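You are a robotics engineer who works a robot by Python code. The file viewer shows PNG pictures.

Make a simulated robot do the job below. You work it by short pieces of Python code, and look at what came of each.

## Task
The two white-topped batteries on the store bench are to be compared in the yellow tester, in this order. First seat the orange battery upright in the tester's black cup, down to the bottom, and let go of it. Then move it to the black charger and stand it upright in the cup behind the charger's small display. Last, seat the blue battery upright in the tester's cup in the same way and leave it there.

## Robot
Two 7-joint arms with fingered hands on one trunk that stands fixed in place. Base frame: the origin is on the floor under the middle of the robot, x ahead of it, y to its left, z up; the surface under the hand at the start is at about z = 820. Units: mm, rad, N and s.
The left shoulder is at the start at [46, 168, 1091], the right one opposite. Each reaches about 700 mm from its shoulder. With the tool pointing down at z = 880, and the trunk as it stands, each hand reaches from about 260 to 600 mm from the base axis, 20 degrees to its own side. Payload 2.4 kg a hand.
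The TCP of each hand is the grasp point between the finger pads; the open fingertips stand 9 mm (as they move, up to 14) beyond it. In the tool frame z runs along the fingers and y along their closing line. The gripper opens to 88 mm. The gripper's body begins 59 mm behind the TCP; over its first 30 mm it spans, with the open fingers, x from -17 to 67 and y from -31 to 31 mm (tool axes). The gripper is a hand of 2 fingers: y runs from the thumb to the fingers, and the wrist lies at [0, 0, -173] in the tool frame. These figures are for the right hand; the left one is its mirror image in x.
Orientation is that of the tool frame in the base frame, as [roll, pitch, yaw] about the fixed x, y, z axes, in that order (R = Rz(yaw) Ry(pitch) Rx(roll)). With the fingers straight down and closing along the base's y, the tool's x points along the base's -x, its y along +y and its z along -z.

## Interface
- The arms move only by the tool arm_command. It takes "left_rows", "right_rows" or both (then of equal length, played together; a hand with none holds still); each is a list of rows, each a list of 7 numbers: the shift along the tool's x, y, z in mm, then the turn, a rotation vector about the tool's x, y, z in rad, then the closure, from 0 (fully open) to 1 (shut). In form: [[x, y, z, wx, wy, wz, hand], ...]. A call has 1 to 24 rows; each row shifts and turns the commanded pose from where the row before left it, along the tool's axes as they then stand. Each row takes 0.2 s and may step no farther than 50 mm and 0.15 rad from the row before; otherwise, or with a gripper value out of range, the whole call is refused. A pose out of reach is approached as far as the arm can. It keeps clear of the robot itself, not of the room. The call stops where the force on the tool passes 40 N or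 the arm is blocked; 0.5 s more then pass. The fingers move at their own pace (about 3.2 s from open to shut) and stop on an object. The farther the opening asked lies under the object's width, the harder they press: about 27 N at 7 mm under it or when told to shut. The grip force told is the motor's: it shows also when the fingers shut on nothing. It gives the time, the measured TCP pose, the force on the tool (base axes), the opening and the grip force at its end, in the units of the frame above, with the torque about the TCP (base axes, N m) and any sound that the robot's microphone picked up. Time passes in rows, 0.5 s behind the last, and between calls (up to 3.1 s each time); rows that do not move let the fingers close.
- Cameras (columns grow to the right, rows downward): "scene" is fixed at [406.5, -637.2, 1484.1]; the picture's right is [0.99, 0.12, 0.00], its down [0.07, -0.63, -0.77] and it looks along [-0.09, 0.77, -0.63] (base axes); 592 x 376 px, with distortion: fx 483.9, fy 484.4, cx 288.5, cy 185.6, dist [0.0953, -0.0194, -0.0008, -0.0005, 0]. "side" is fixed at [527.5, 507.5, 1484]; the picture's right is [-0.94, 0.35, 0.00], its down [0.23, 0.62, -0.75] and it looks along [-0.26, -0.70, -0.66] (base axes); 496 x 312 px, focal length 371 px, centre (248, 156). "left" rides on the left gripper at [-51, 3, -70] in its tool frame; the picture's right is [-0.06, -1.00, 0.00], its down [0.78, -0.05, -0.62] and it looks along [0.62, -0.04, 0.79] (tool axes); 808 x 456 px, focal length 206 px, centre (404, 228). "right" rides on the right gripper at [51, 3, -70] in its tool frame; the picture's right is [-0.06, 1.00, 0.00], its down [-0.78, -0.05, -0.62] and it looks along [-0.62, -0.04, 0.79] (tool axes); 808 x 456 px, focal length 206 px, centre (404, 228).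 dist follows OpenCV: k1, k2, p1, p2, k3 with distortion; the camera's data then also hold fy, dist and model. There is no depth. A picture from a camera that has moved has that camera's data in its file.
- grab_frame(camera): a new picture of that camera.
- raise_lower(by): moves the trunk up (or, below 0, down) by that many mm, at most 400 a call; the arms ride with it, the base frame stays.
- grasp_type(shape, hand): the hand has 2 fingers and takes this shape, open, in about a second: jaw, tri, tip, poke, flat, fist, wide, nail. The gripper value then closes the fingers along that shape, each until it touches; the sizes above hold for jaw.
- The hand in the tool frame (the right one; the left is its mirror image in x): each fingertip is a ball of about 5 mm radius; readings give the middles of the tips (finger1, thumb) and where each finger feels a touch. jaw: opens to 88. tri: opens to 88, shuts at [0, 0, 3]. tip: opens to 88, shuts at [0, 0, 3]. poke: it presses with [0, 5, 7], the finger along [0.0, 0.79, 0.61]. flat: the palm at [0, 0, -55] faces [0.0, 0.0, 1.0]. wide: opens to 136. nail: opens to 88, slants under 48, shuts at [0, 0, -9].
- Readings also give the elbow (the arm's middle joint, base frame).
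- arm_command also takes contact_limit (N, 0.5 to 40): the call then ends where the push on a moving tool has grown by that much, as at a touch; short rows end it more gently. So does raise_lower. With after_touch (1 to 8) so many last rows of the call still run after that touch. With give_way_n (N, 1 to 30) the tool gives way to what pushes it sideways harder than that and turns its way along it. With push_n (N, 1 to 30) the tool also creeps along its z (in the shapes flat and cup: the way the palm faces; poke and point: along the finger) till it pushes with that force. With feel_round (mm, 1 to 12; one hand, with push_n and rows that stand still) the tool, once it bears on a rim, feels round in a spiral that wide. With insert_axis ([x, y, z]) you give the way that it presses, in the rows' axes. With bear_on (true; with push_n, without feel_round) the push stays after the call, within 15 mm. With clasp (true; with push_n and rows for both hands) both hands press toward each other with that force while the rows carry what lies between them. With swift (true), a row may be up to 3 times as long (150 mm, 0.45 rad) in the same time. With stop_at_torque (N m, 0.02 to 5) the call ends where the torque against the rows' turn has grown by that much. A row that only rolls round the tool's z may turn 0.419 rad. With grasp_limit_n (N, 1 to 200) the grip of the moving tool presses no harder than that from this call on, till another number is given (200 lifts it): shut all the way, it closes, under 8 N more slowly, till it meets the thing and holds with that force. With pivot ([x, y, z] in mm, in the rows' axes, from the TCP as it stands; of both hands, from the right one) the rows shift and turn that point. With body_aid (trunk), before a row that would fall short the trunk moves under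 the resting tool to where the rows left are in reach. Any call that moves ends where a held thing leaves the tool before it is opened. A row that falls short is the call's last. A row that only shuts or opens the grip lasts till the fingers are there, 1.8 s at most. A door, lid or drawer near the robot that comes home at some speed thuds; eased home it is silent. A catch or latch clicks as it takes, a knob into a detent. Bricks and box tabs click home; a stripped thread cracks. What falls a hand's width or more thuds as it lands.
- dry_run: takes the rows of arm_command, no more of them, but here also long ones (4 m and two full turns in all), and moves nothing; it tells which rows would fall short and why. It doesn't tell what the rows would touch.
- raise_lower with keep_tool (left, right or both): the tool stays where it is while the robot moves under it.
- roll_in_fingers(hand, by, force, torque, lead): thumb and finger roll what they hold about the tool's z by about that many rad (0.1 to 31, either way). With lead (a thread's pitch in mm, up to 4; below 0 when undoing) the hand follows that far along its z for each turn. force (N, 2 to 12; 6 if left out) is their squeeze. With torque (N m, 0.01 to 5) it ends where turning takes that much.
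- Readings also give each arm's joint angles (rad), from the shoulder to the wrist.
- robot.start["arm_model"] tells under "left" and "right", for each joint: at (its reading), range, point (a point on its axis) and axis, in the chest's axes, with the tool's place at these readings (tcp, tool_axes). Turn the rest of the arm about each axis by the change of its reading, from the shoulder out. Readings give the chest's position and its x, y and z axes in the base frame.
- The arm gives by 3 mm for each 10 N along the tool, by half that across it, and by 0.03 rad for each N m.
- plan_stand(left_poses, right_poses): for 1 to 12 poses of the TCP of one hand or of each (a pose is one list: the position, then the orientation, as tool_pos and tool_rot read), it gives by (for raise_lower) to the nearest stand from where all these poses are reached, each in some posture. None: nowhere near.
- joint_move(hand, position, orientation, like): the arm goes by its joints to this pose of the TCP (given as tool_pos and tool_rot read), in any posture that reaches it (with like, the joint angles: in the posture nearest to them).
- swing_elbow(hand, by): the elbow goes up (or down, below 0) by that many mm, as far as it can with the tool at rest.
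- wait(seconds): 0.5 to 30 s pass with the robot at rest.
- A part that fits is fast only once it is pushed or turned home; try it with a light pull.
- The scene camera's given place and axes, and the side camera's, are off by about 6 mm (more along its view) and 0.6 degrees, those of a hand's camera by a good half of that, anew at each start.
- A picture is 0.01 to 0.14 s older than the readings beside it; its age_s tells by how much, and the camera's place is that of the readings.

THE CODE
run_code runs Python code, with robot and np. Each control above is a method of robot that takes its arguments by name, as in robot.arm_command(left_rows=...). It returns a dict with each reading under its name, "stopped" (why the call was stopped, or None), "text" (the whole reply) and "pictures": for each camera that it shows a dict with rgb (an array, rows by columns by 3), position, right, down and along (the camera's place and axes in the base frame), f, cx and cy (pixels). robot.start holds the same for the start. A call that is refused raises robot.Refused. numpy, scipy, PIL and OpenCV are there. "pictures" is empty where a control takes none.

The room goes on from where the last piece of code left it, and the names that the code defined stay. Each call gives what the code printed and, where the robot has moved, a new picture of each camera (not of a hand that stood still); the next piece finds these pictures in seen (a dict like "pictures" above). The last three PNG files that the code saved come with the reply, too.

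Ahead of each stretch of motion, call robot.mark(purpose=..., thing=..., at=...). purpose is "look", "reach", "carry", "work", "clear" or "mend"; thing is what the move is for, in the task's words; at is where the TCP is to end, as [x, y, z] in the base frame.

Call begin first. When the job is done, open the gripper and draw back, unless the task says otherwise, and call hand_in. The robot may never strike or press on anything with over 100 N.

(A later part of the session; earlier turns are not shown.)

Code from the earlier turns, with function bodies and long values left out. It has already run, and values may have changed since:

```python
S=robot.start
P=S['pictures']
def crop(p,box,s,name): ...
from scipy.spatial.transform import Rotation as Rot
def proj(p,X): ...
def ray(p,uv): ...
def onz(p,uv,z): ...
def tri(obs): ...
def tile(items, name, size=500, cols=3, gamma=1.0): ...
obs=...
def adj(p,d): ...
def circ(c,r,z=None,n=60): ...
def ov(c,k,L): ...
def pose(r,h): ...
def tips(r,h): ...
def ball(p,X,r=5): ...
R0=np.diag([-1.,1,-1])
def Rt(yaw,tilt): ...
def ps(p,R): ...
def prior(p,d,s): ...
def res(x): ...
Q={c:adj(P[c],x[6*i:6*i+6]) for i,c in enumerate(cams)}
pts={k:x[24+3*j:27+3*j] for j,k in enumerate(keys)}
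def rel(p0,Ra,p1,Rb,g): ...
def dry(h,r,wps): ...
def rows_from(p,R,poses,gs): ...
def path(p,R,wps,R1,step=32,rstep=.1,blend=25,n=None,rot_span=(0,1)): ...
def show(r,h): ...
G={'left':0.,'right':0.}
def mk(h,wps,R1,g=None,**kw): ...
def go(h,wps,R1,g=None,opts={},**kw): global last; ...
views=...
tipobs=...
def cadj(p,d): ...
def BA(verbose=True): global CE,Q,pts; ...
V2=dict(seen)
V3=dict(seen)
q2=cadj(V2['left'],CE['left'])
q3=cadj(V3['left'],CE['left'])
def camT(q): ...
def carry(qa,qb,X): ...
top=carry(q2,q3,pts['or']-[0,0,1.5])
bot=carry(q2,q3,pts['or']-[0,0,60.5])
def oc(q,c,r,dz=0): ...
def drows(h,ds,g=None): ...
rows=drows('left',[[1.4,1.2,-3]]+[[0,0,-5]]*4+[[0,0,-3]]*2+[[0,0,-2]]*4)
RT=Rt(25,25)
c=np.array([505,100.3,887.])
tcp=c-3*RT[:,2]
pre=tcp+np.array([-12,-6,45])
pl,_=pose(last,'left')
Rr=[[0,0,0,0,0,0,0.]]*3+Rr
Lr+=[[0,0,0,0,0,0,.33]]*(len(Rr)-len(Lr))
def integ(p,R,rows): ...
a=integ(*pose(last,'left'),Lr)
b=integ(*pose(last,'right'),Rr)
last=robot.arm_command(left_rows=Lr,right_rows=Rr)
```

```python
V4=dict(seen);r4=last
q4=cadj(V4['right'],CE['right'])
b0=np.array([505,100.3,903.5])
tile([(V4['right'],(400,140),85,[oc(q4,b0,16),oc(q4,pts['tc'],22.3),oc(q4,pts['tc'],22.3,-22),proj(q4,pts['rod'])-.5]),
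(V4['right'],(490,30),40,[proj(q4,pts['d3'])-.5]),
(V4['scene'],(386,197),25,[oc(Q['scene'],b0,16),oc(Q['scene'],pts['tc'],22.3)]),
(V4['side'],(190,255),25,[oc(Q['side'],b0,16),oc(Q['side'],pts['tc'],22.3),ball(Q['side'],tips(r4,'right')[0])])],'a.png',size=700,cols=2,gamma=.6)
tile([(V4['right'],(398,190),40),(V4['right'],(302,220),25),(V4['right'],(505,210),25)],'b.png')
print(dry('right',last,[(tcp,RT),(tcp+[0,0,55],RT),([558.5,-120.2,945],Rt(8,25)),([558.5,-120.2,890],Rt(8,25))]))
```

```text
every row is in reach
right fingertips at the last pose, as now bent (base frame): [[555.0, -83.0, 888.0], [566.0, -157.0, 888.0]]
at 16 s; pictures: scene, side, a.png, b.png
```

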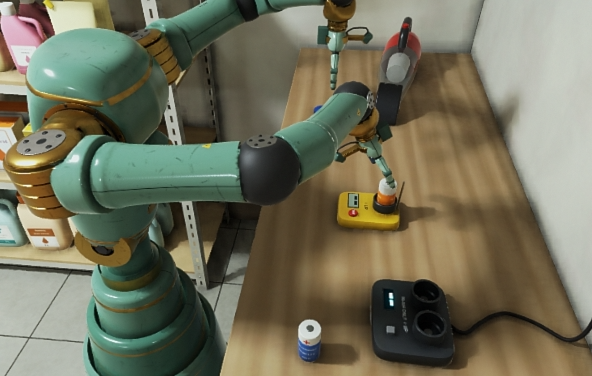

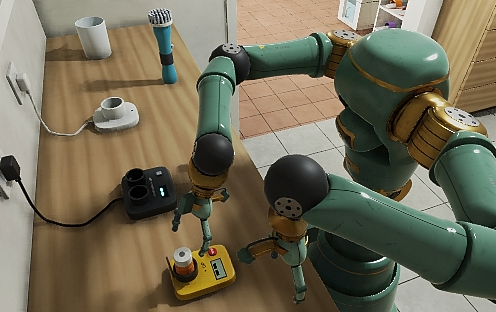

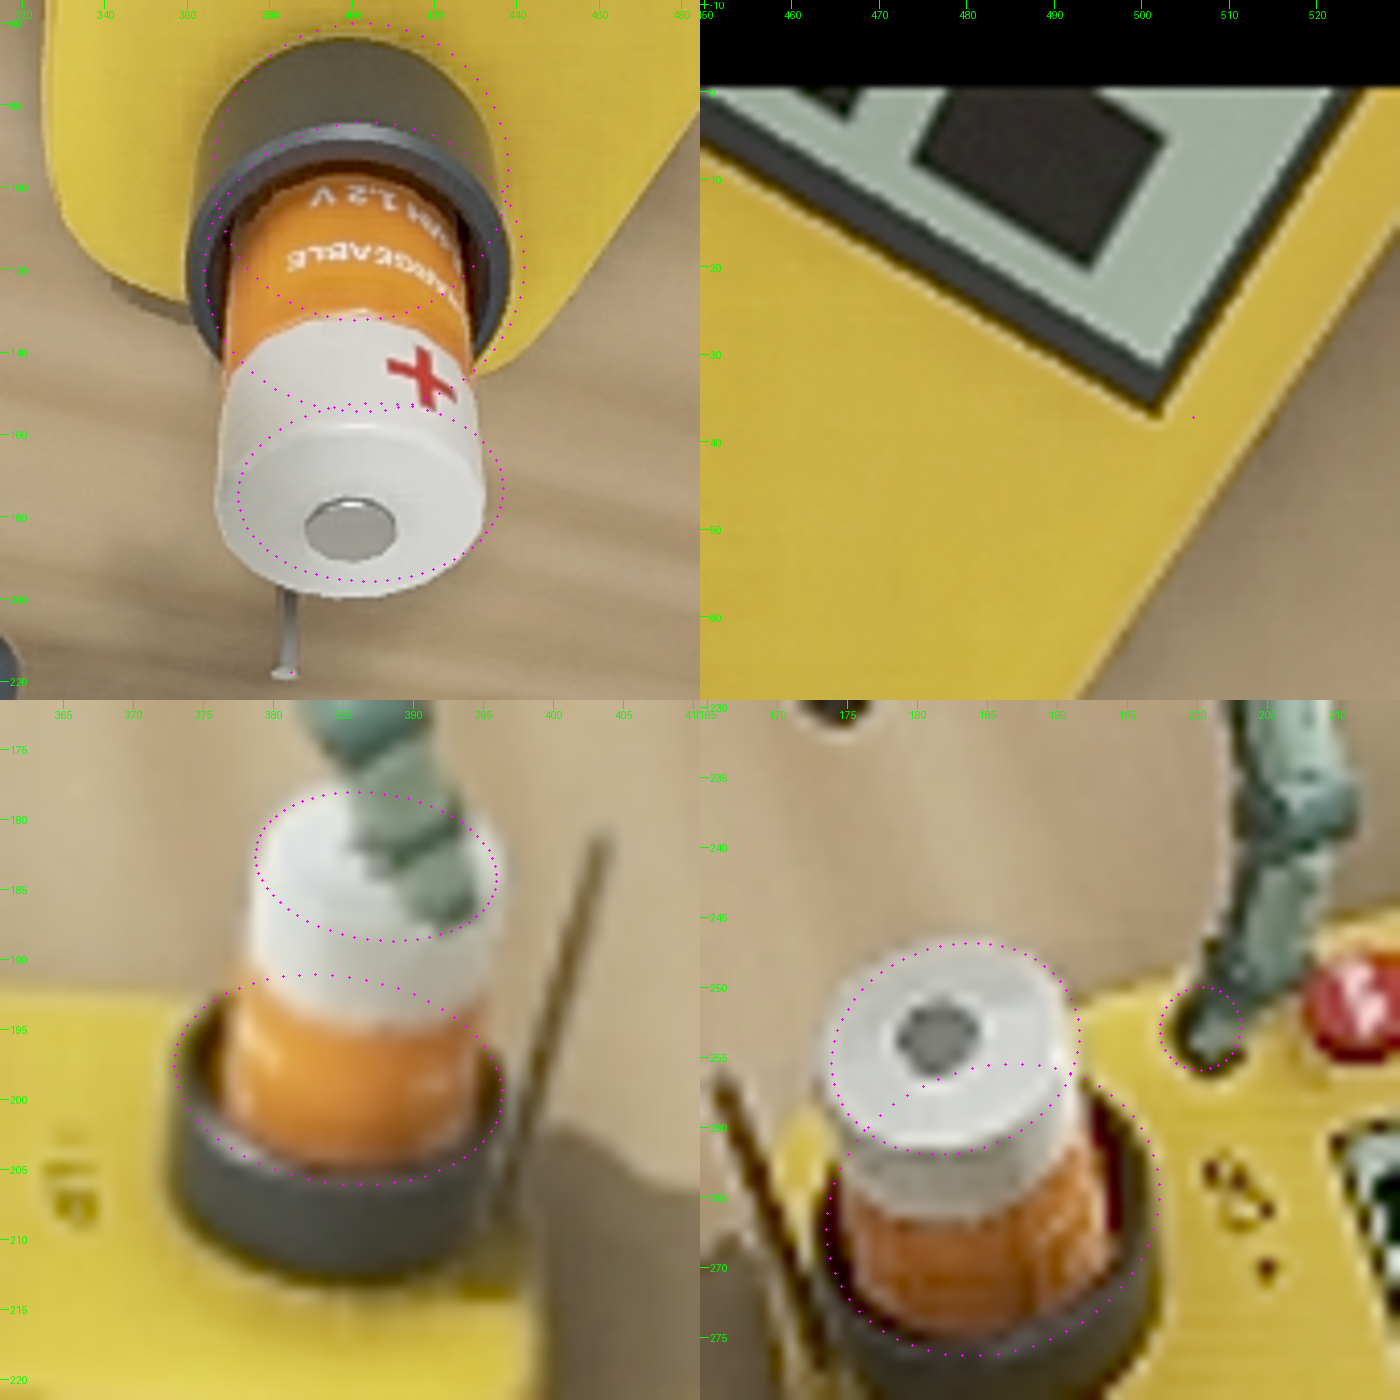

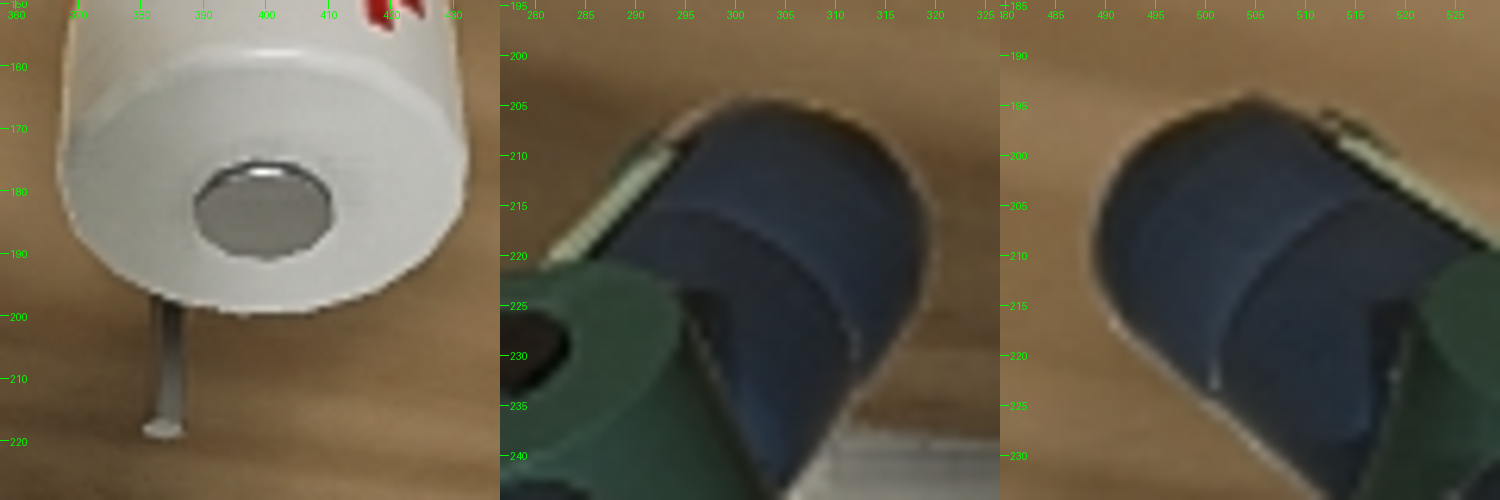

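```python
views['R4']=('right',V4['right'])
obs['or2']={'R4':(399.5,183.8),'side':(181.4,253.5),'scene':(388,182.3,1.)}
obs['rod']['R4']=(383.4,218,1.)
obs['d3']['R4']=(501.7,37.3)
obs['tc']['R4']=(399,119,1.)
tipobs+=[('R4',tips(r4,'right')[0],(502.5,207.5),3),('R4',tips(r4,'right')[1],(305.5,217.5),3),('scene',tips(r4,'right')[1],(392,185.2),.8),('side',tips(r4,'right')[0],(201,253.3),.8)]
BA()
print(pose(r4,'right')[0], V4['right']['position']-pose(r4,'right')[1]@np.array([51,3,-70]))
q=Q['R4'];print(proj(q,tips(r4,'right'))-.5)
```

```text
cost 30.983331136487728 90
scene [ 2.6 -3.7  3.8] [ 0.0025 -0.0068  0.0039]
side [-3.4 -1.6 -0.7] [0.001  0.0001 0.0053]
right [-0.2  1.  10.8] [-0.0027 -0.0013 -0.0005]
left [0.9 1.6 7.3] [-0.001  -0.0035  0.0005]
right [-0.4 -0.   0.1] [-0.0006 -0.0012 -0.0005]
left [-0.1 -0.2  0.4] [-0.0005 -0.0014  0.0002]
L1 [ 0.2  0.3 -0.4] [ 0.0002  0.0005 -0.    ]
R4 [0.4 0.1 0. ] [-0.0001  0.0008  0.0004]
or [378.2 107.9 881. ] [0.5 0.5 0.8]
bl [ 385.5 -218.4  881.2] [0.7 0.7 1.1]
tc [503.6  99.1 864.5] [0.6 0.7 0.9]
c1 [ 559.6 -120.6  869.5] [0.8 0.8 1.2]
c2 [ 559.1 -180.6  869.7] [0.9 0.8 1.3]
rod [533.9  98.8 911.7] [0.6 0.7 0.7]
test [445.3  73.5 848. ] [0.5 0.5 0.8]
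d1 [434.4  91.6 843.6] [0.5 0.5 0.9]
d2 [434.5 135.6 843.8] [0.5 0.6 1. ]
d3 [456.6 135.8 844.3] [0.5 0.6 1. ]
d4 [456.4  91.8 843.7] [0.6 0.6 1. ]
or2 [507.1  99.5 906.7] [0.8 0.6 0.8]
[491.2  94.2 934.4] [490.9793391   94.41784846 934.5851971 ]
[[499.83124779 204.42572842]
 [305.67673045 217.04774402]]
at 16 s; pictures: none, as the robot has not moved
```

```python
print('charger floor',tri([(Q['right'],np.array([448.2,193.4])+.5),(Q['scene'],np.array([427,332])+.5)]))
last=dict(last);last['right_tool_pos']=[491.1,94.4,934.5]
tcp=np.array([506.8,99.5,888.])-3*RT[:,2]
robot.mark(purpose='reach',thing='orange battery',at=[float(v) for v in tcp.round()])
rows=mk('right',[tcp+[0,0,20],tcp],RT,n=5)+[[0,0,0,0,0,0,.8]]*2
last=robot.arm_command(right_rows=rows,grasp_limit_n=20);G['right']=.8;show(last,'right');print(tcp)
```

```text
charger floor (array([ 558.27895396, -182.04880595,  850.43981401]), [array([-0.1, -0.2]), array([ 0.2, -0.1])])
stopped: None t 19.4
right_tool_pos: [505.2, 99.4, 891.0]
right_tool_rot: [-3.141, 0.437, -2.7]
right_force: [0.5, 1.1, -0.1]
right_mean force: [0.02, 0.24, 0.1]
right_torque: [0.0, 0.0, -0.03]
right_grip_width: 27.6
right_grip_force: 20.2
right_shape: jaw
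right_fingertips: [[0.3, 15.8, 3.2], [-0.7, -21.5, 3.8]]
right_touch: [[0.9, 13.6, 2.7], [0.0, -17.9, 3.4]]
right_joint angles: [1.686, 0.037, -1.761, 1.229, 1.318, -1.086, -0.719]
right_elbow: [318.2, -153.6, 1091.2]
right joints allow a turn about the tool's z of: [4.363, -2.269]
chest position: [29.7, 2.7, 1092.6]
[505.65093334  98.96418141 890.71892336]
at 19 s; pictures: scene, right, side
```

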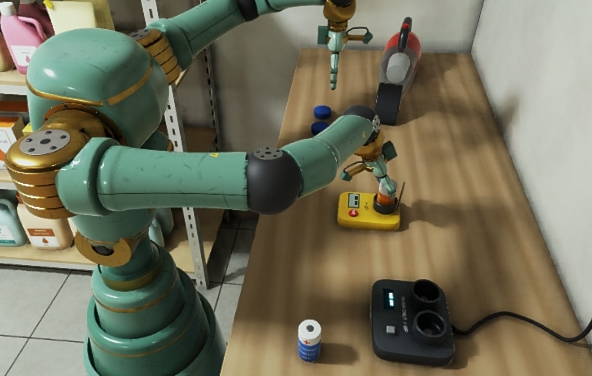

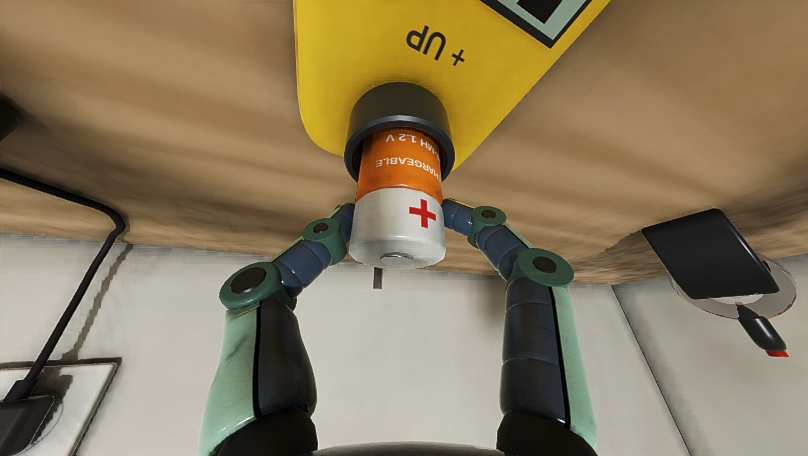

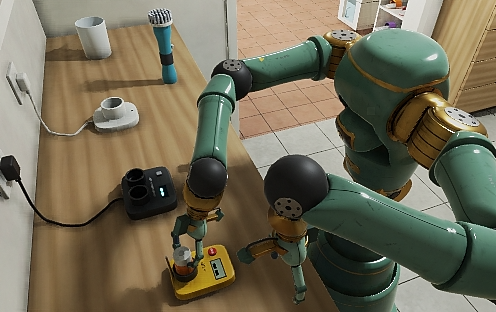

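```python
V5=dict(seen);r5=last
RC=Rt(8,25)
p,R=pose(last,'right')
tg=np.array([559.4,-120.9,0])-3*RC[:,2]+2.3*RC[:,1];tg[2]=925
robot.mark(purpose='carry',thing='orange battery',at=[float(round(tg[0])),float(round(tg[1])),896])
r=go('right',[p+[0,0,55],p+[3,-60,55],tg+[0,0,21],tg],RC,blend=25,step=30,rot_span=(.2,.92));print(tg)
```

```text
stopped: stopped in row 12 (right hand): the held thing left the tool; the commanded pose is now the measured one t 22.1
right_tool_pos: [558.1, -119.4, 931.4]
right_tool_rot: [3.141, 0.436, -3.003]
right_force: [-0.4, -0.3, -0.1]
right_torque: [0.02, 0.0, -0.01]
right_grip_width: 14.8
right_grip_force: 0.0
right_shape: jaw
right_fingertips: [[-0.1, 8.9, 2.2], [-0.2, -13.6, 2.1]]
right_joint angles: [1.778, 0.56, -1.745, 1.368, 1.395, -1.134, -0.84]
right_elbow: [287.4, -288.7, 1112.1]
right joints allow a turn about the tool's z of: [3.84, -2.094]
chest position: [29.9, 0.6, 1092.2]
stopped in row 12 (right hand): the held thing left the tool; the commanded pose is now the measured one
[ 557.82438576 -118.79883472  925.        ]
at 22 s; pictures: scene, right, side
```

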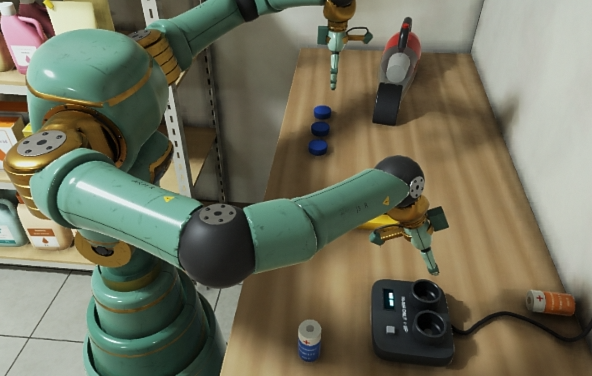

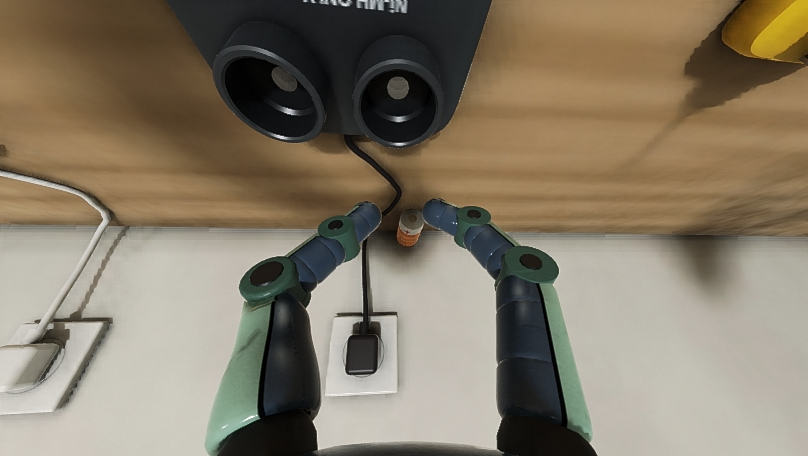

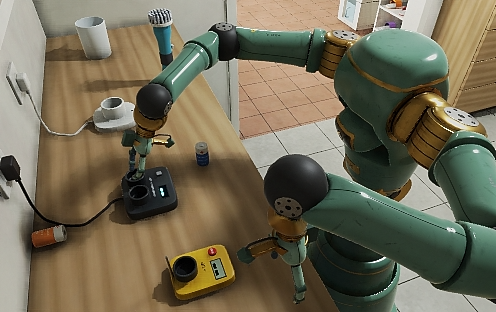

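```python
V6=dict(seen);r6=last;print(last['text'])
F={c:robot.grab_frame(camera=c)['pictures'][c] for c in ['scene','side','right']}
tile([(V6['scene'],(550,303),35),(V6['side'],(48,237),30),(V6['right'],(410,228),30),(F['scene'],(550,303),35),(F['side'],(48,237),30),(F['right'],(410,228),30)],'a.png',gamma=.7)
tile([(V5['right'],(398,200),100)],'b.png',size=1000,gamma=.8)
```

```text
t: 22.1
left_tool_pos: [389.4, 270.2, 1030.8]
left_tool_rot: [3.14, 0.0, -3.139]
left_force: [-0.8, 0.6, -1.0]
left_torque: [0.02, -0.01, 0.02]
left_grip_width: 60.3
left_grip_force: 0.0
left_shape: jaw
left_fingertips: [[0.5, 34.6, 4.7], [-0.2, -35.2, 2.8]]
left_joint angles: [1.939, 1.119, -1.496, 1.773, -1.391, 1.854, -0.885]
left_elbow: [181.5, 398.6, 1128.6]
right_tool_pos: [558.1, -119.4, 931.4]
right_tool_rot: [3.141, 0.436, -3.003]
right_force: [-0.4, -0.3, -0.1]
right_torque: [0.02, 0.0, -0.01]
right_grip_width: 14.8
right_grip_force: 0.0
right_shape: jaw
right_fingertips: [[-0.1, 8.9, 2.2], [-0.2, -13.6, 2.1]]
right_joint angles: [1.778, 0.56, -1.745, 1.368, 1.395, -1.134, -0.84]
right_elbow: [287.4, -288.7, 1112.1]
right joints allow a turn about the tool's z of: [3.84, -2.094]
trunk travel left (down, up): [-322.0, 528.0]
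chest position: [29.9, 0.6, 1092.2]
chest axes: [[0.9944, 0.0, -0.1056], [0.0, 1.0, -0.0006], [0.1056, 0.0006, 0.9944]]
stopped in row 12 (right hand): the held thing left the tool; the commanded pose is now the measured one
at 22 s; pictures: a.png, b.png
```

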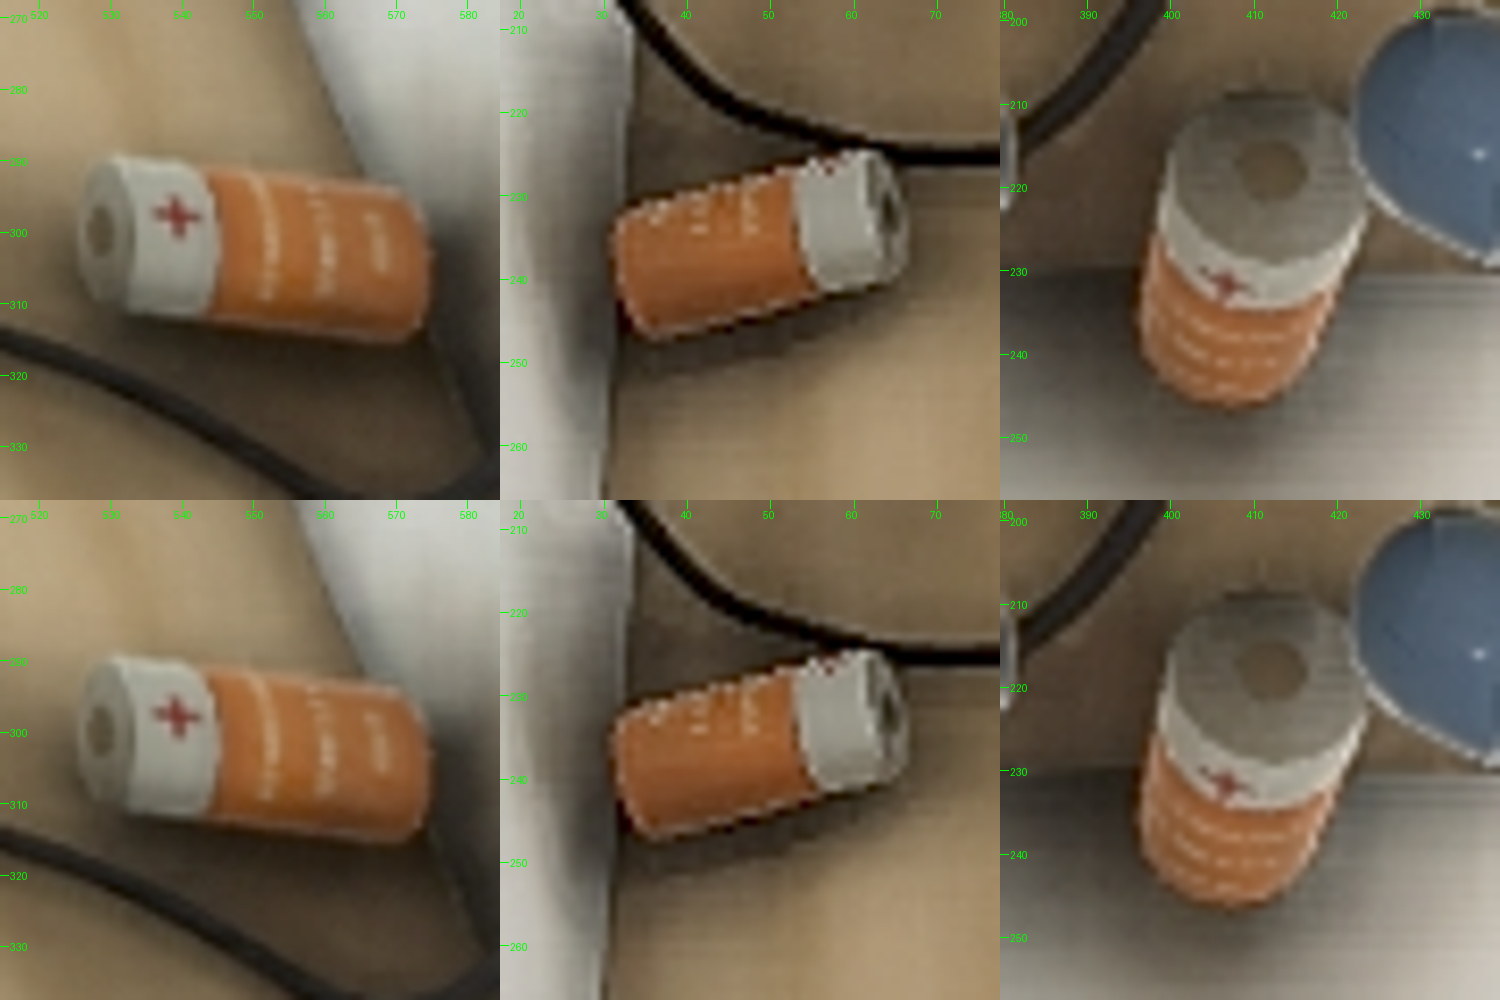

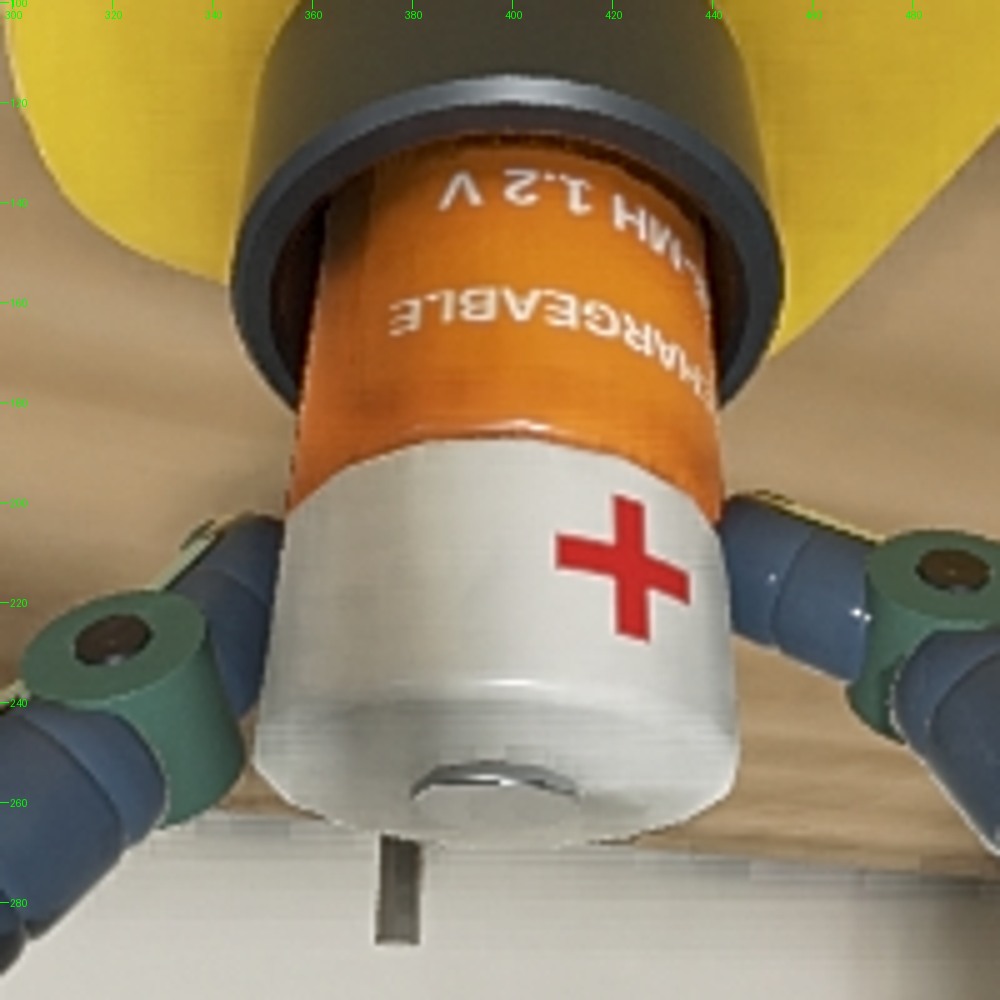

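```python
views['R6']=('right',V6['right'])
tile([(V6['right'],(398,97),60),(V6['right'],(272,88),70)],'b.png',size=700,gamma=.55)
obs['nub']={'scene':(528.4,299.6),'side':(64.2,232),'R6':(412.1,217.8)}
obs['f1']={'R6':(397.7,87.3),'right':(482.6,192.3,.7)}
obs['f2']={'R6':(283.5,78),'right':(448.2,193.4),'scene':(427,332,.7)}
BA()
nub=pts['nub']
for c,uv in [('scene',(556,270)),('scene',(582,332)),('side',(33.5,210)),('side',(30.5,262)),('R6',(430,230.5))]:
    print('wall',onz(Q[c],np.array(uv)+.5,820).round())
for uv in [(470,331),(485,320),(500,314),(515,315),(540,324),(560,335),(575,338)]: print('cord',onz(Q['scene'],np.array(uv)+.5,823).round())
def ring(c,ax,r,n=50):
    ax=np.array(ax,float)/np.linalg.norm(ax);a=np.cross(ax,[0.01,1,0.02]);a/=np.linalg.norm(a);b=np.cross(ax,a);t=np.linspace(0,6.283,n)[:,None]
    return c+r*(a*np.cos(t)+b*np.sin(t))
def cyl(q,nub,ax): return [proj(q,ring(nub+ax*d,ax,r))-.5 for d,r in [(1.5,16),(17,16.5),(60.5,16.5)]]
a=np.radians(2);ax=np.array([np.cos(a),np.sin(a),0])
tile([(V6['scene'],(550,303),35,cyl(Q['scene'],nub,ax)),(V6['side'],(48,237),30,cyl(Q['side'],nub,ax)),(V6['right'],(410,228),30,cyl(Q['R6'],nub,ax))],'a.png',gamma=.7)
for t in [30,45,55,65,75,85]:
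    print(t,robot.plan_stand(right_poses=[ps(nub+ax*22,Rt(2,t))])['text'],robot.plan_stand(right_poses=[ps(nub+ax*22,Rt(2,t)@Rot.from_euler('z',np.pi).as_matrix())])['text'],robot.plan_stand(left_poses=[ps(nub+ax*22,Rt(2,t))])['text'])
```

```text
cost 32.423255823651104 97
scene [ 2.4 -4.5  1.7] [ 0.0015 -0.0069  0.0036]
side [-3.5 -1.6 -0.6] [0.0009 0.0002 0.0051]
right [-0.2  1.  10.7] [-0.0027 -0.0012 -0.0005]
left [0.9 1.6 7.3] [-0.001  -0.0037  0.0004]
right [-0.5 -0.   0.2] [-0.0006 -0.0014 -0.0005]
left [-0.1 -0.2  0.5] [-0.0005 -0.0015  0.0002]
L1 [ 0.2  0.3 -0.4] [ 0.0002  0.0005 -0.    ]
R4 [0.4 0.1 0.1] [-0.0002  0.0008  0.0003]
R6 [ 0.1 -0.  -0.2] [0.     0.0003 0.0001]
or [378.2 108.  880.9] [0.5 0.5 0.8]
bl [ 385.5 -218.6  880.8] [0.7 0.7 1. ]
tc [503.7  99.1 864.4] [0.6 0.7 0.9]
c1 [ 559.8 -120.7  869.2] [0.8 0.8 1.2]
c2 [ 559.5 -180.7  869.3] [0.8 0.8 1.2]
rod [533.9  98.8 911.7] [0.6 0.7 0.7]
test [445.3  73.5 847.9] [0.5 0.5 0.8]
d1 [434.4  91.6 843.5] [0.5 0.5 0.9]
d2 [434.5 135.7 843.7] [0.5 0.6 1. ]
d3 [456.6 135.8 844.2] [0.5 0.6 1. ]
d4 [456.4  91.8 843.6] [0.6 0.6 1. ]
or2 [507.1  99.5 906.7] [0.8 0.6 0.8]
nub [726.7 -91.5 837.4] [1.1 0.9 1.2]
f1 [ 559.9 -120.7  849. ] [2.4 0.9 4.2]
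f2 [ 559.7 -181.3  848.6] [0.9 0.8 1.3]
wall [798.  -5. 820.]
wall [ 798. -129.  820.]
wall [ 799. -200.  820.]
wall [798. -52. 820.]
wall [799. -52. 820.]
cord [ 630. -153.  823.]
cord [ 657. -129.  823.]
cord [ 683. -114.  823.]
cord [ 705. -113.  823.]
cord [ 739. -125.  823.]
cord [ 762. -141.  823.]
cord [ 782. -144.  823.]
30 by: None by: None by: None
45 by: None by: None by: None
55 by: None by: None by: None
65 by: None by: None by: None
75 by: -300.0 by: -300.0 by: None
85 by: -300.0 by: -300.0 by: None
at 22 s; pictures: scene, side, b.png, a.png
```

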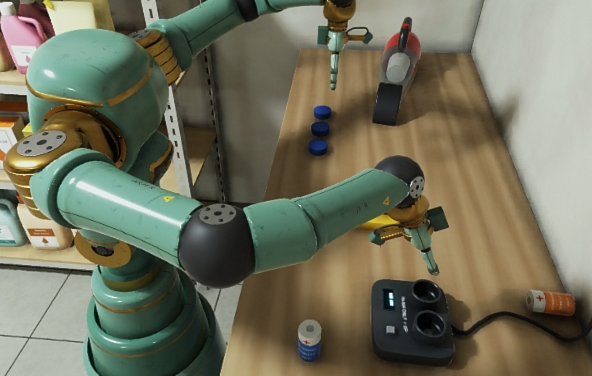

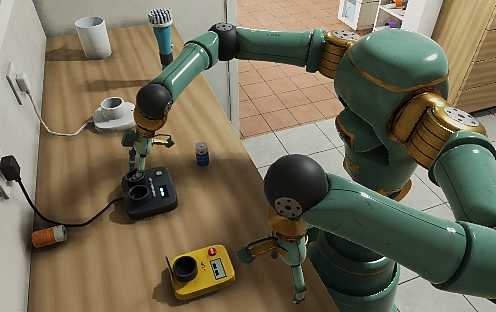

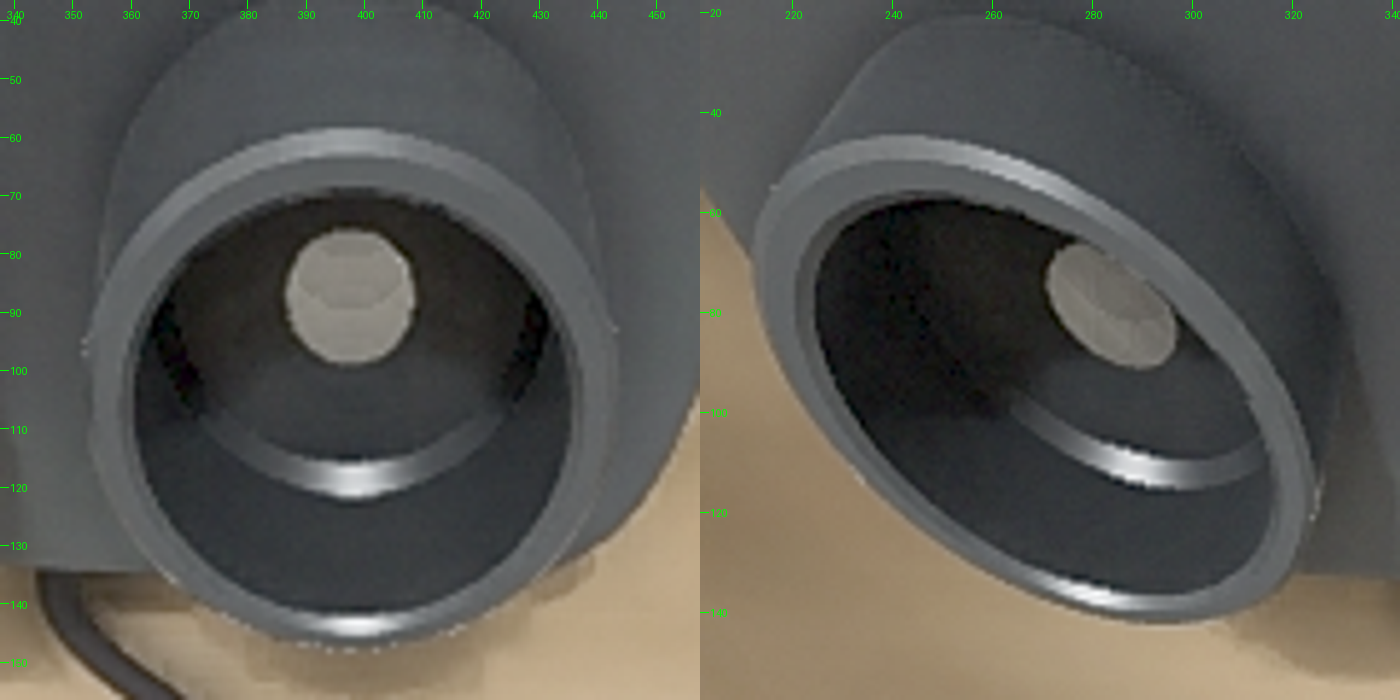

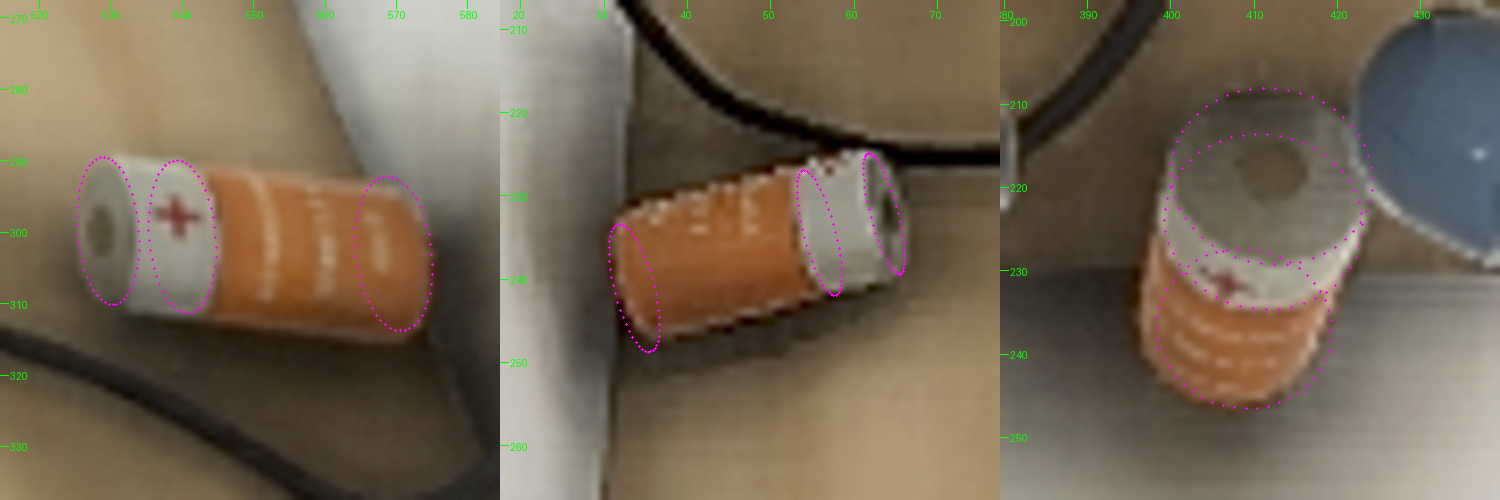

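```python
import time
t0=time.time()
def PS(p,R): return robot.plan_stand(right_poses=[ps(p,R)])['text'].replace('by: ','')
for z in [1090,950,840]:
    print(z,[(x,PS([x,-168,z],Rt(0,90))) for x in [700,730,745,760,780,820]])
print(time.time()-t0)
for x in [732,738,744]:
    print(x,[(t,PS([x,-91.5,838],Rt(3,t))) for t in [50,55,60,65,70,75]])
print(time.time()-t0)
print(dry('right',last,[([650,-95,930],Rt(3,65)),([738,-91.5,838],Rt(3,65))]))
```

```text
code20:6: UserWarning: Gimbal lock detected. Setting third angle to zero since it is not possible to uniquely determine all angles.
  print(z,[(x,PS([x,-168,z],Rt(0,90))) for x in [700,730,745,760,780,820]])
1090 [(700, '-100.0'), (730, 'None'), (745, 'None'), (760, 'None'), (780, 'None'), (820, 'None')]
950 [(700, '-200.0'), (730, '-200.0'), (745, '-200.0'), (760, 'None'), (780, 'None'), (820, 'None')]
840 [(700, '-300.0'), (730, '-300.0'), (745, '-300.0'), (760, '-300.0'), (780, 'None'), (820, 'None')]
2.462794065475464
732 [(50, 'None'), (55, 'None'), (60, '-300.0'), (65, '-300.0'), (70, '-300.0'), (75, '-300.0')]
738 [(50, 'None'), (55, 'None'), (60, 'None'), (65, '-300.0'), (70, '-300.0'), (75, '-300.0')]
744 [(50, 'None'), (55, 'None'), (60, 'None'), (65, 'None'), (70, '-300.0'), (75, '-300.0')]
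4.709927082061768
right hand would fall short: row 2 (row 2: the arm is stretched; short by 51.0 mm and 0.0 rad; the last pose is in reach with the trunk moved by -150.0 mm; with body_aid the robot looks for a place from which the rows are in reach)
right fingertips at the last pose, as now bent (base frame): [[740.0, -78.0, 837.0], [741.0, -104.0, 837.0]]
at 22 s; pictures: scene, side
```

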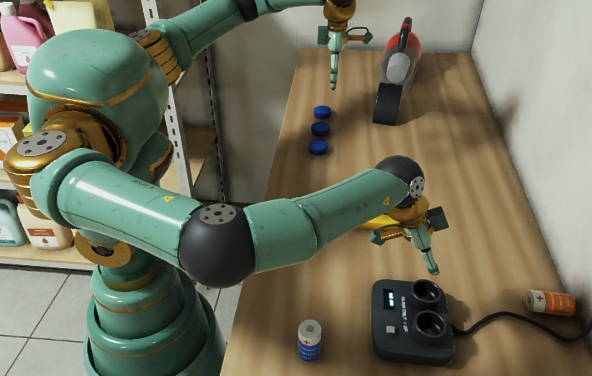

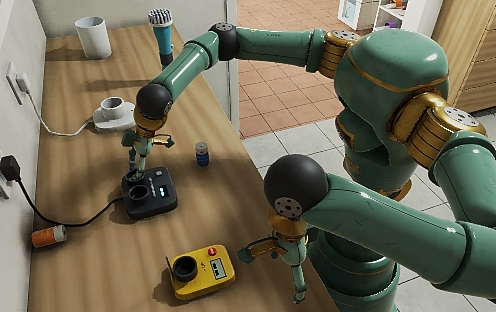

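```python
import re
FL=Rot.from_euler('z',np.pi).as_matrix()
def DR(p,R):
    t=dry('right',last,[(p,R)]);m=re.search(r'trunk moved by (-?[\d.]+)',t)
    return m.group(1) if m else ('ok' if 'every' in t else 'no')
for x in [736,742,750]:
    print(x,[(t,DR([x,-91.5,838],Rt(0,t))) for t in [45,50,53,56,60,65]])
def toolpts(r,h,L):
    p,R=pose(r,h);return np.array([p+R@np.array(t,float) for t in L])
grid=[[x,0,z] for x in range(-60,81,10) for z in range(-220,1,10) if x%20==0 or z%20==0]
tile([(P['scene'],(350,150),130,[proj(Q['scene'],toolpts(S,'right',grid))-.5,ball(Q['scene'],toolpts(S,'right',[[0,0,-173]])[0],35),]),
(V6['scene'],(395,215),75,[proj(Q['scene'],toolpts(r6,'right',grid))-.5,ball(Q['scene'],toolpts(r6,'right',[[0,0,-173]])[0],35)])],'a.png',size=900,gamma=.8)
tile([(V6['scene'],(220,220),200,[ball(Q['scene'],np.array(r6['right_elbow']),42),ball(Q['scene'],np.array([46,-168,1091.]),50)])],'c.png',size=900,gamma=.8)
q5=cadj(V5['right'],CE['right'])
tile([(V5['right'],(398,200),100,cyl(q5,np.array([507,99.3,906.3]),np.array([0,0,-1.]))+[ball(q5,X) for X in tips(r5,'right')])],'b.png',size=900,gamma=.8)
```

```text
736 [(45, 'no'), (50, 'no'), (53, '-200.0'), (56, '-200.0'), (60, '-150.0'), (65, '-150.0')]
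742 [(45, 'no'), (50, 'no'), (53, '-250.0'), (56, '-200.0'), (60, '-200.0'), (65, '-150.0')]
750 [(45, 'no'), (50, 'no'), (53, 'no'), (56, '-300.0'), (60, '-200.0'), (65, '-200.0')]
at 22 s; pictures: scene, side, a.png, c.png, b.png
```

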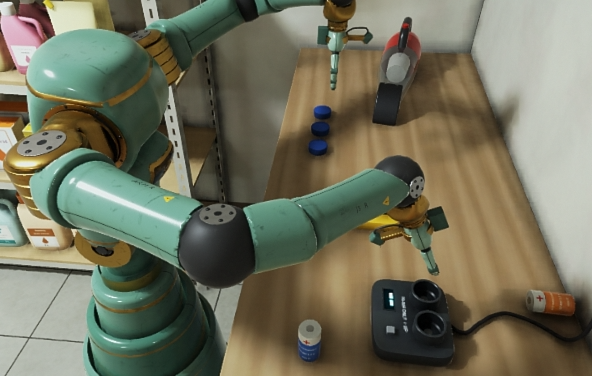

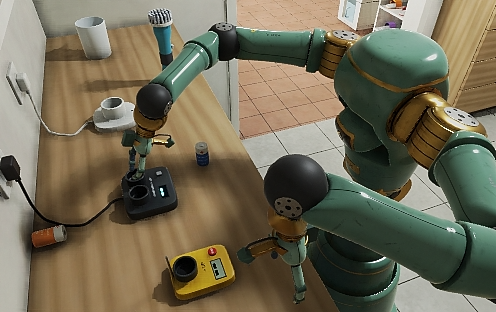

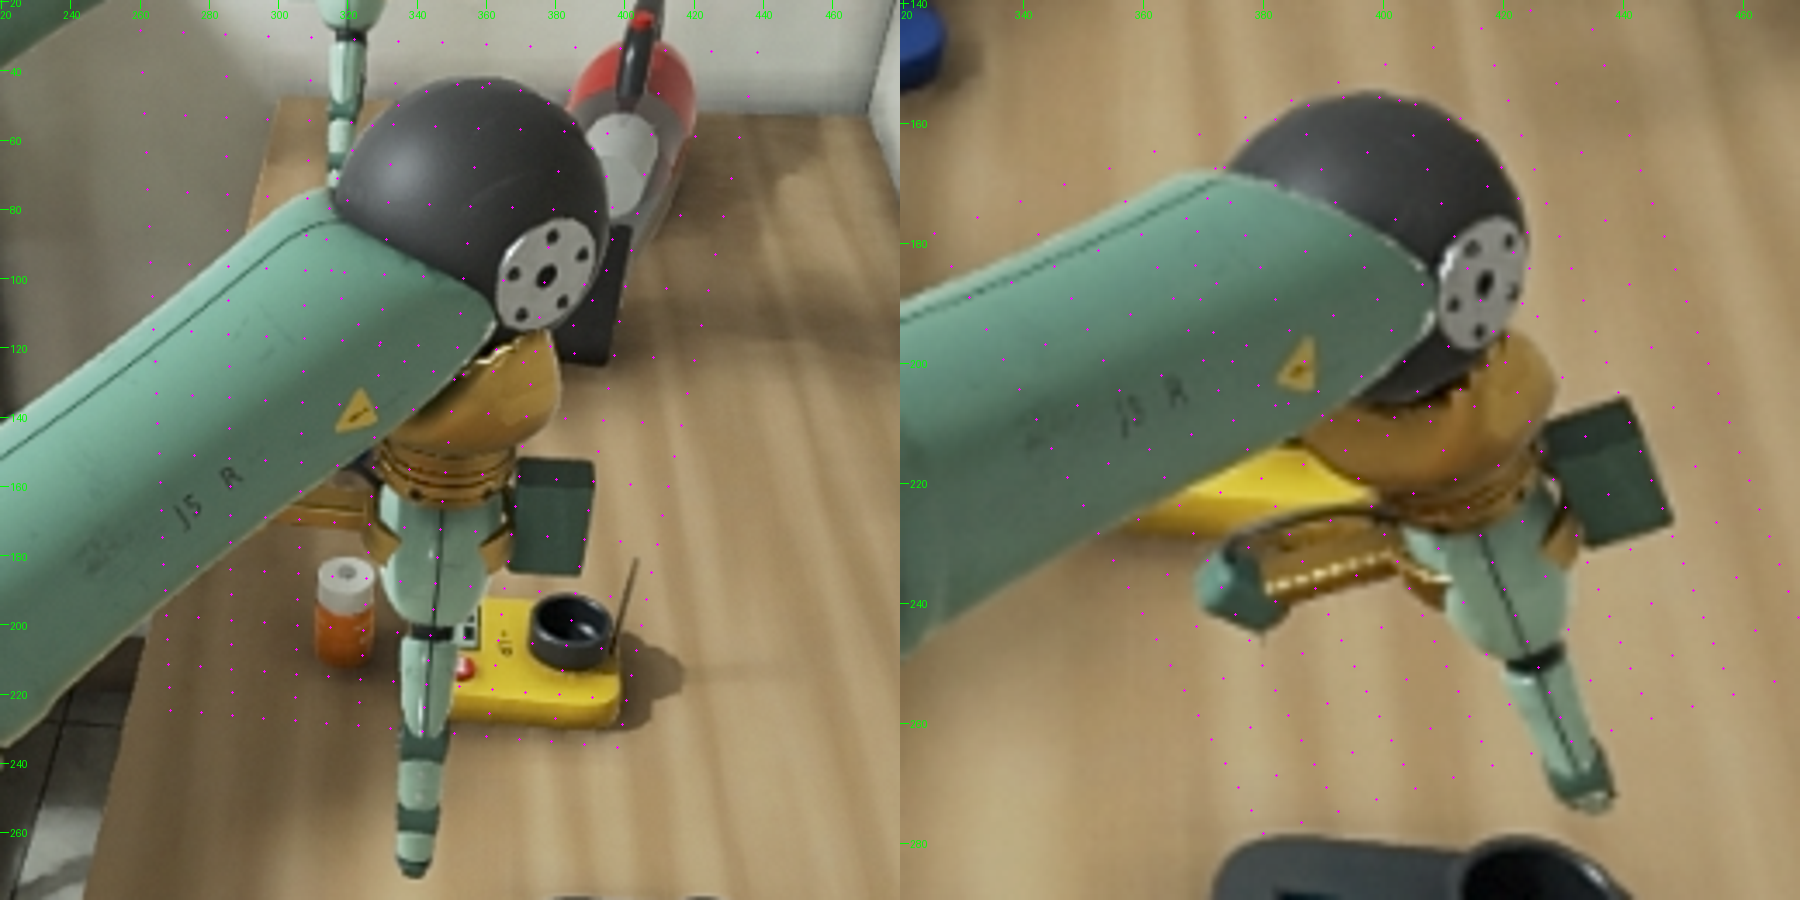

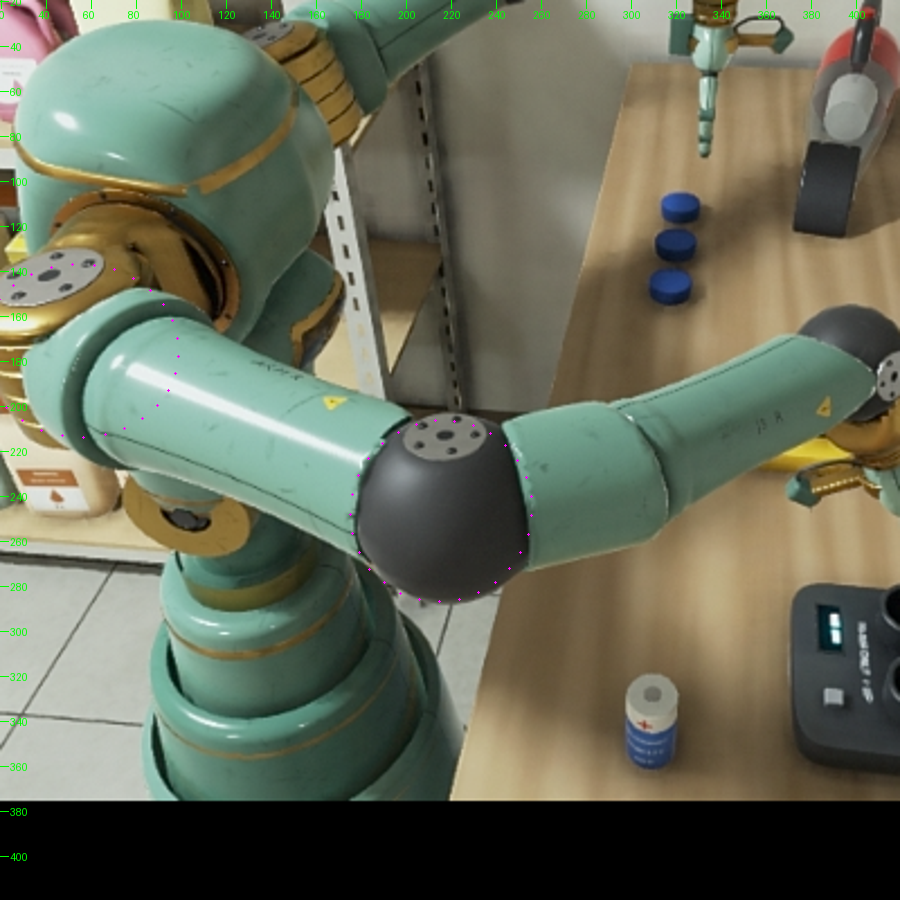

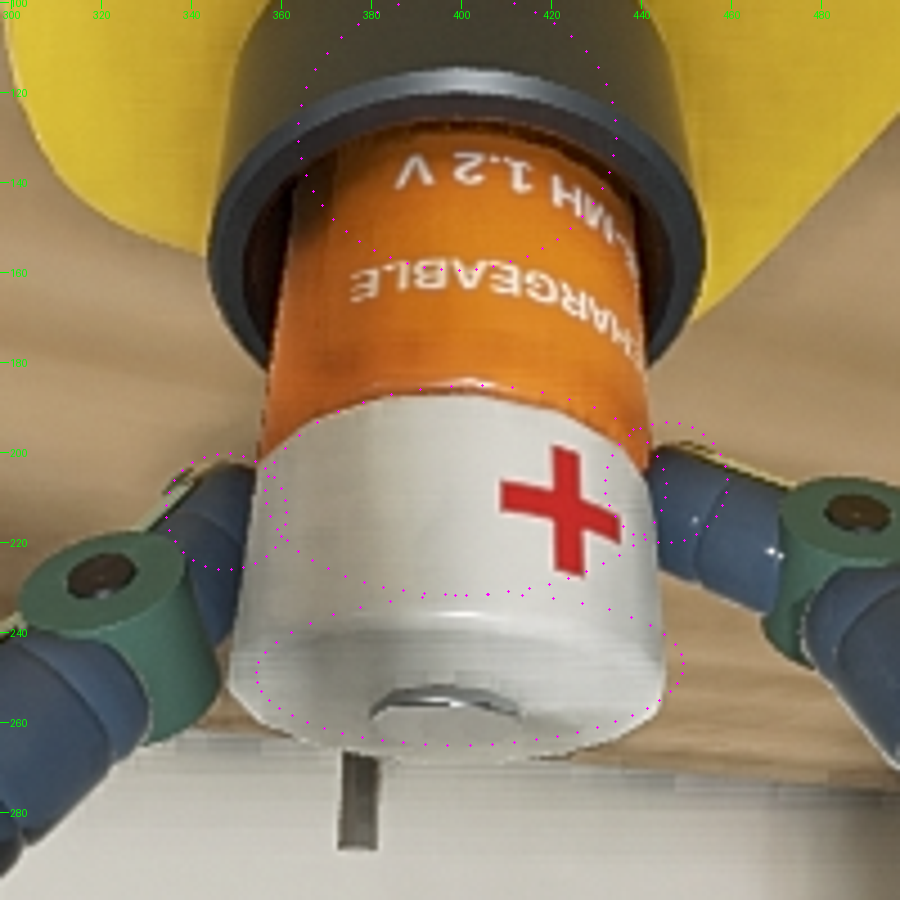

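```python
print('shelf foot',onz(Q['scene'],(203,287),0),onz(Q['left'],(331,170),1000),onz(Q['left'],(331,170),0))
print('plug',tri([(Q['R6'],np.array([361,355.])),(Q['right'],np.array([470,334.]))]))
print('bench edge',onz(Q['scene'],(222,370),820),onz(Q['scene'],(298,50),820))
cord=[[onz(Q['scene'],np.array(uv)+.5,z) for uv in [(470,331),(485,320),(500,314),(515,315),(528,319),(540,324.5),(550,330),(560,337),(575,338)]] for z in (823,835)]
tile([(V6['side'],(65,210),50,[proj(Q['side'],c_)-.5 for c_ in cord[:1]]),(V6['right'],(380,200),50,[proj(Q['R6'],c_)-.5 for c_ in cord[:1]])],'a.png',size=700)
def Rr_(yaw,tilt,roll): return Rt(yaw,tilt)@Rot.from_euler('z',roll,degrees=True).as_matrix()
def ease(n,a=.12):
    t=(np.arange(n)+.5)/n; v=np.minimum(1,np.minimum(t,1-t)/a); return np.cumsum(v)/v.sum()
p,R=pose(last,'right');hov=np.array([695,-91.5,955.])
u=ease(24,.08)
PSs=[(p+(hov-p)*s,Rr_(8*(1-s),25+33*s,180*s)) for s in u]
Rrows=rows_from(p,R,PSs,[.36]*24)
print(max(np.linalg.norm(w[3:6]) for w in Rrows))
Lrows=mk('left',[[389,265,1120]],R0,n=8);Lrows+=[[0,0,0,0,0,0,.33]]*16
print(robot.dry_run(left_rows=Lrows,right_rows=Rrows)['text'])
```

```text
shelf foot [-73.65211177 519.89010515   0.        ] [ 328.69730036  213.26296158 1000.        ] [-111.24748287  560.4557313     0.        ]
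plug (array([ 779.52969253, -151.56900565,  994.15613584]), [array([1.3, 1. ]), array([-1. , -0.6])])
bench edge [ 259.91523344 -261.29869311  820.        ] [252.21621125 869.79191155 820.        ]
0.15018568002493718
every row is in reach
left fingertips at the last pose, as now bent (base frame): [[388.0, 300.0, 1116.0], [388.0, 230.0, 1117.0]]
right fingertips at the last pose, as now bent (base frame): [[697.0, -102.0, 954.0], [697.0, -76.0, 954.0]]
at 22 s; pictures: scene, side, a.png
```

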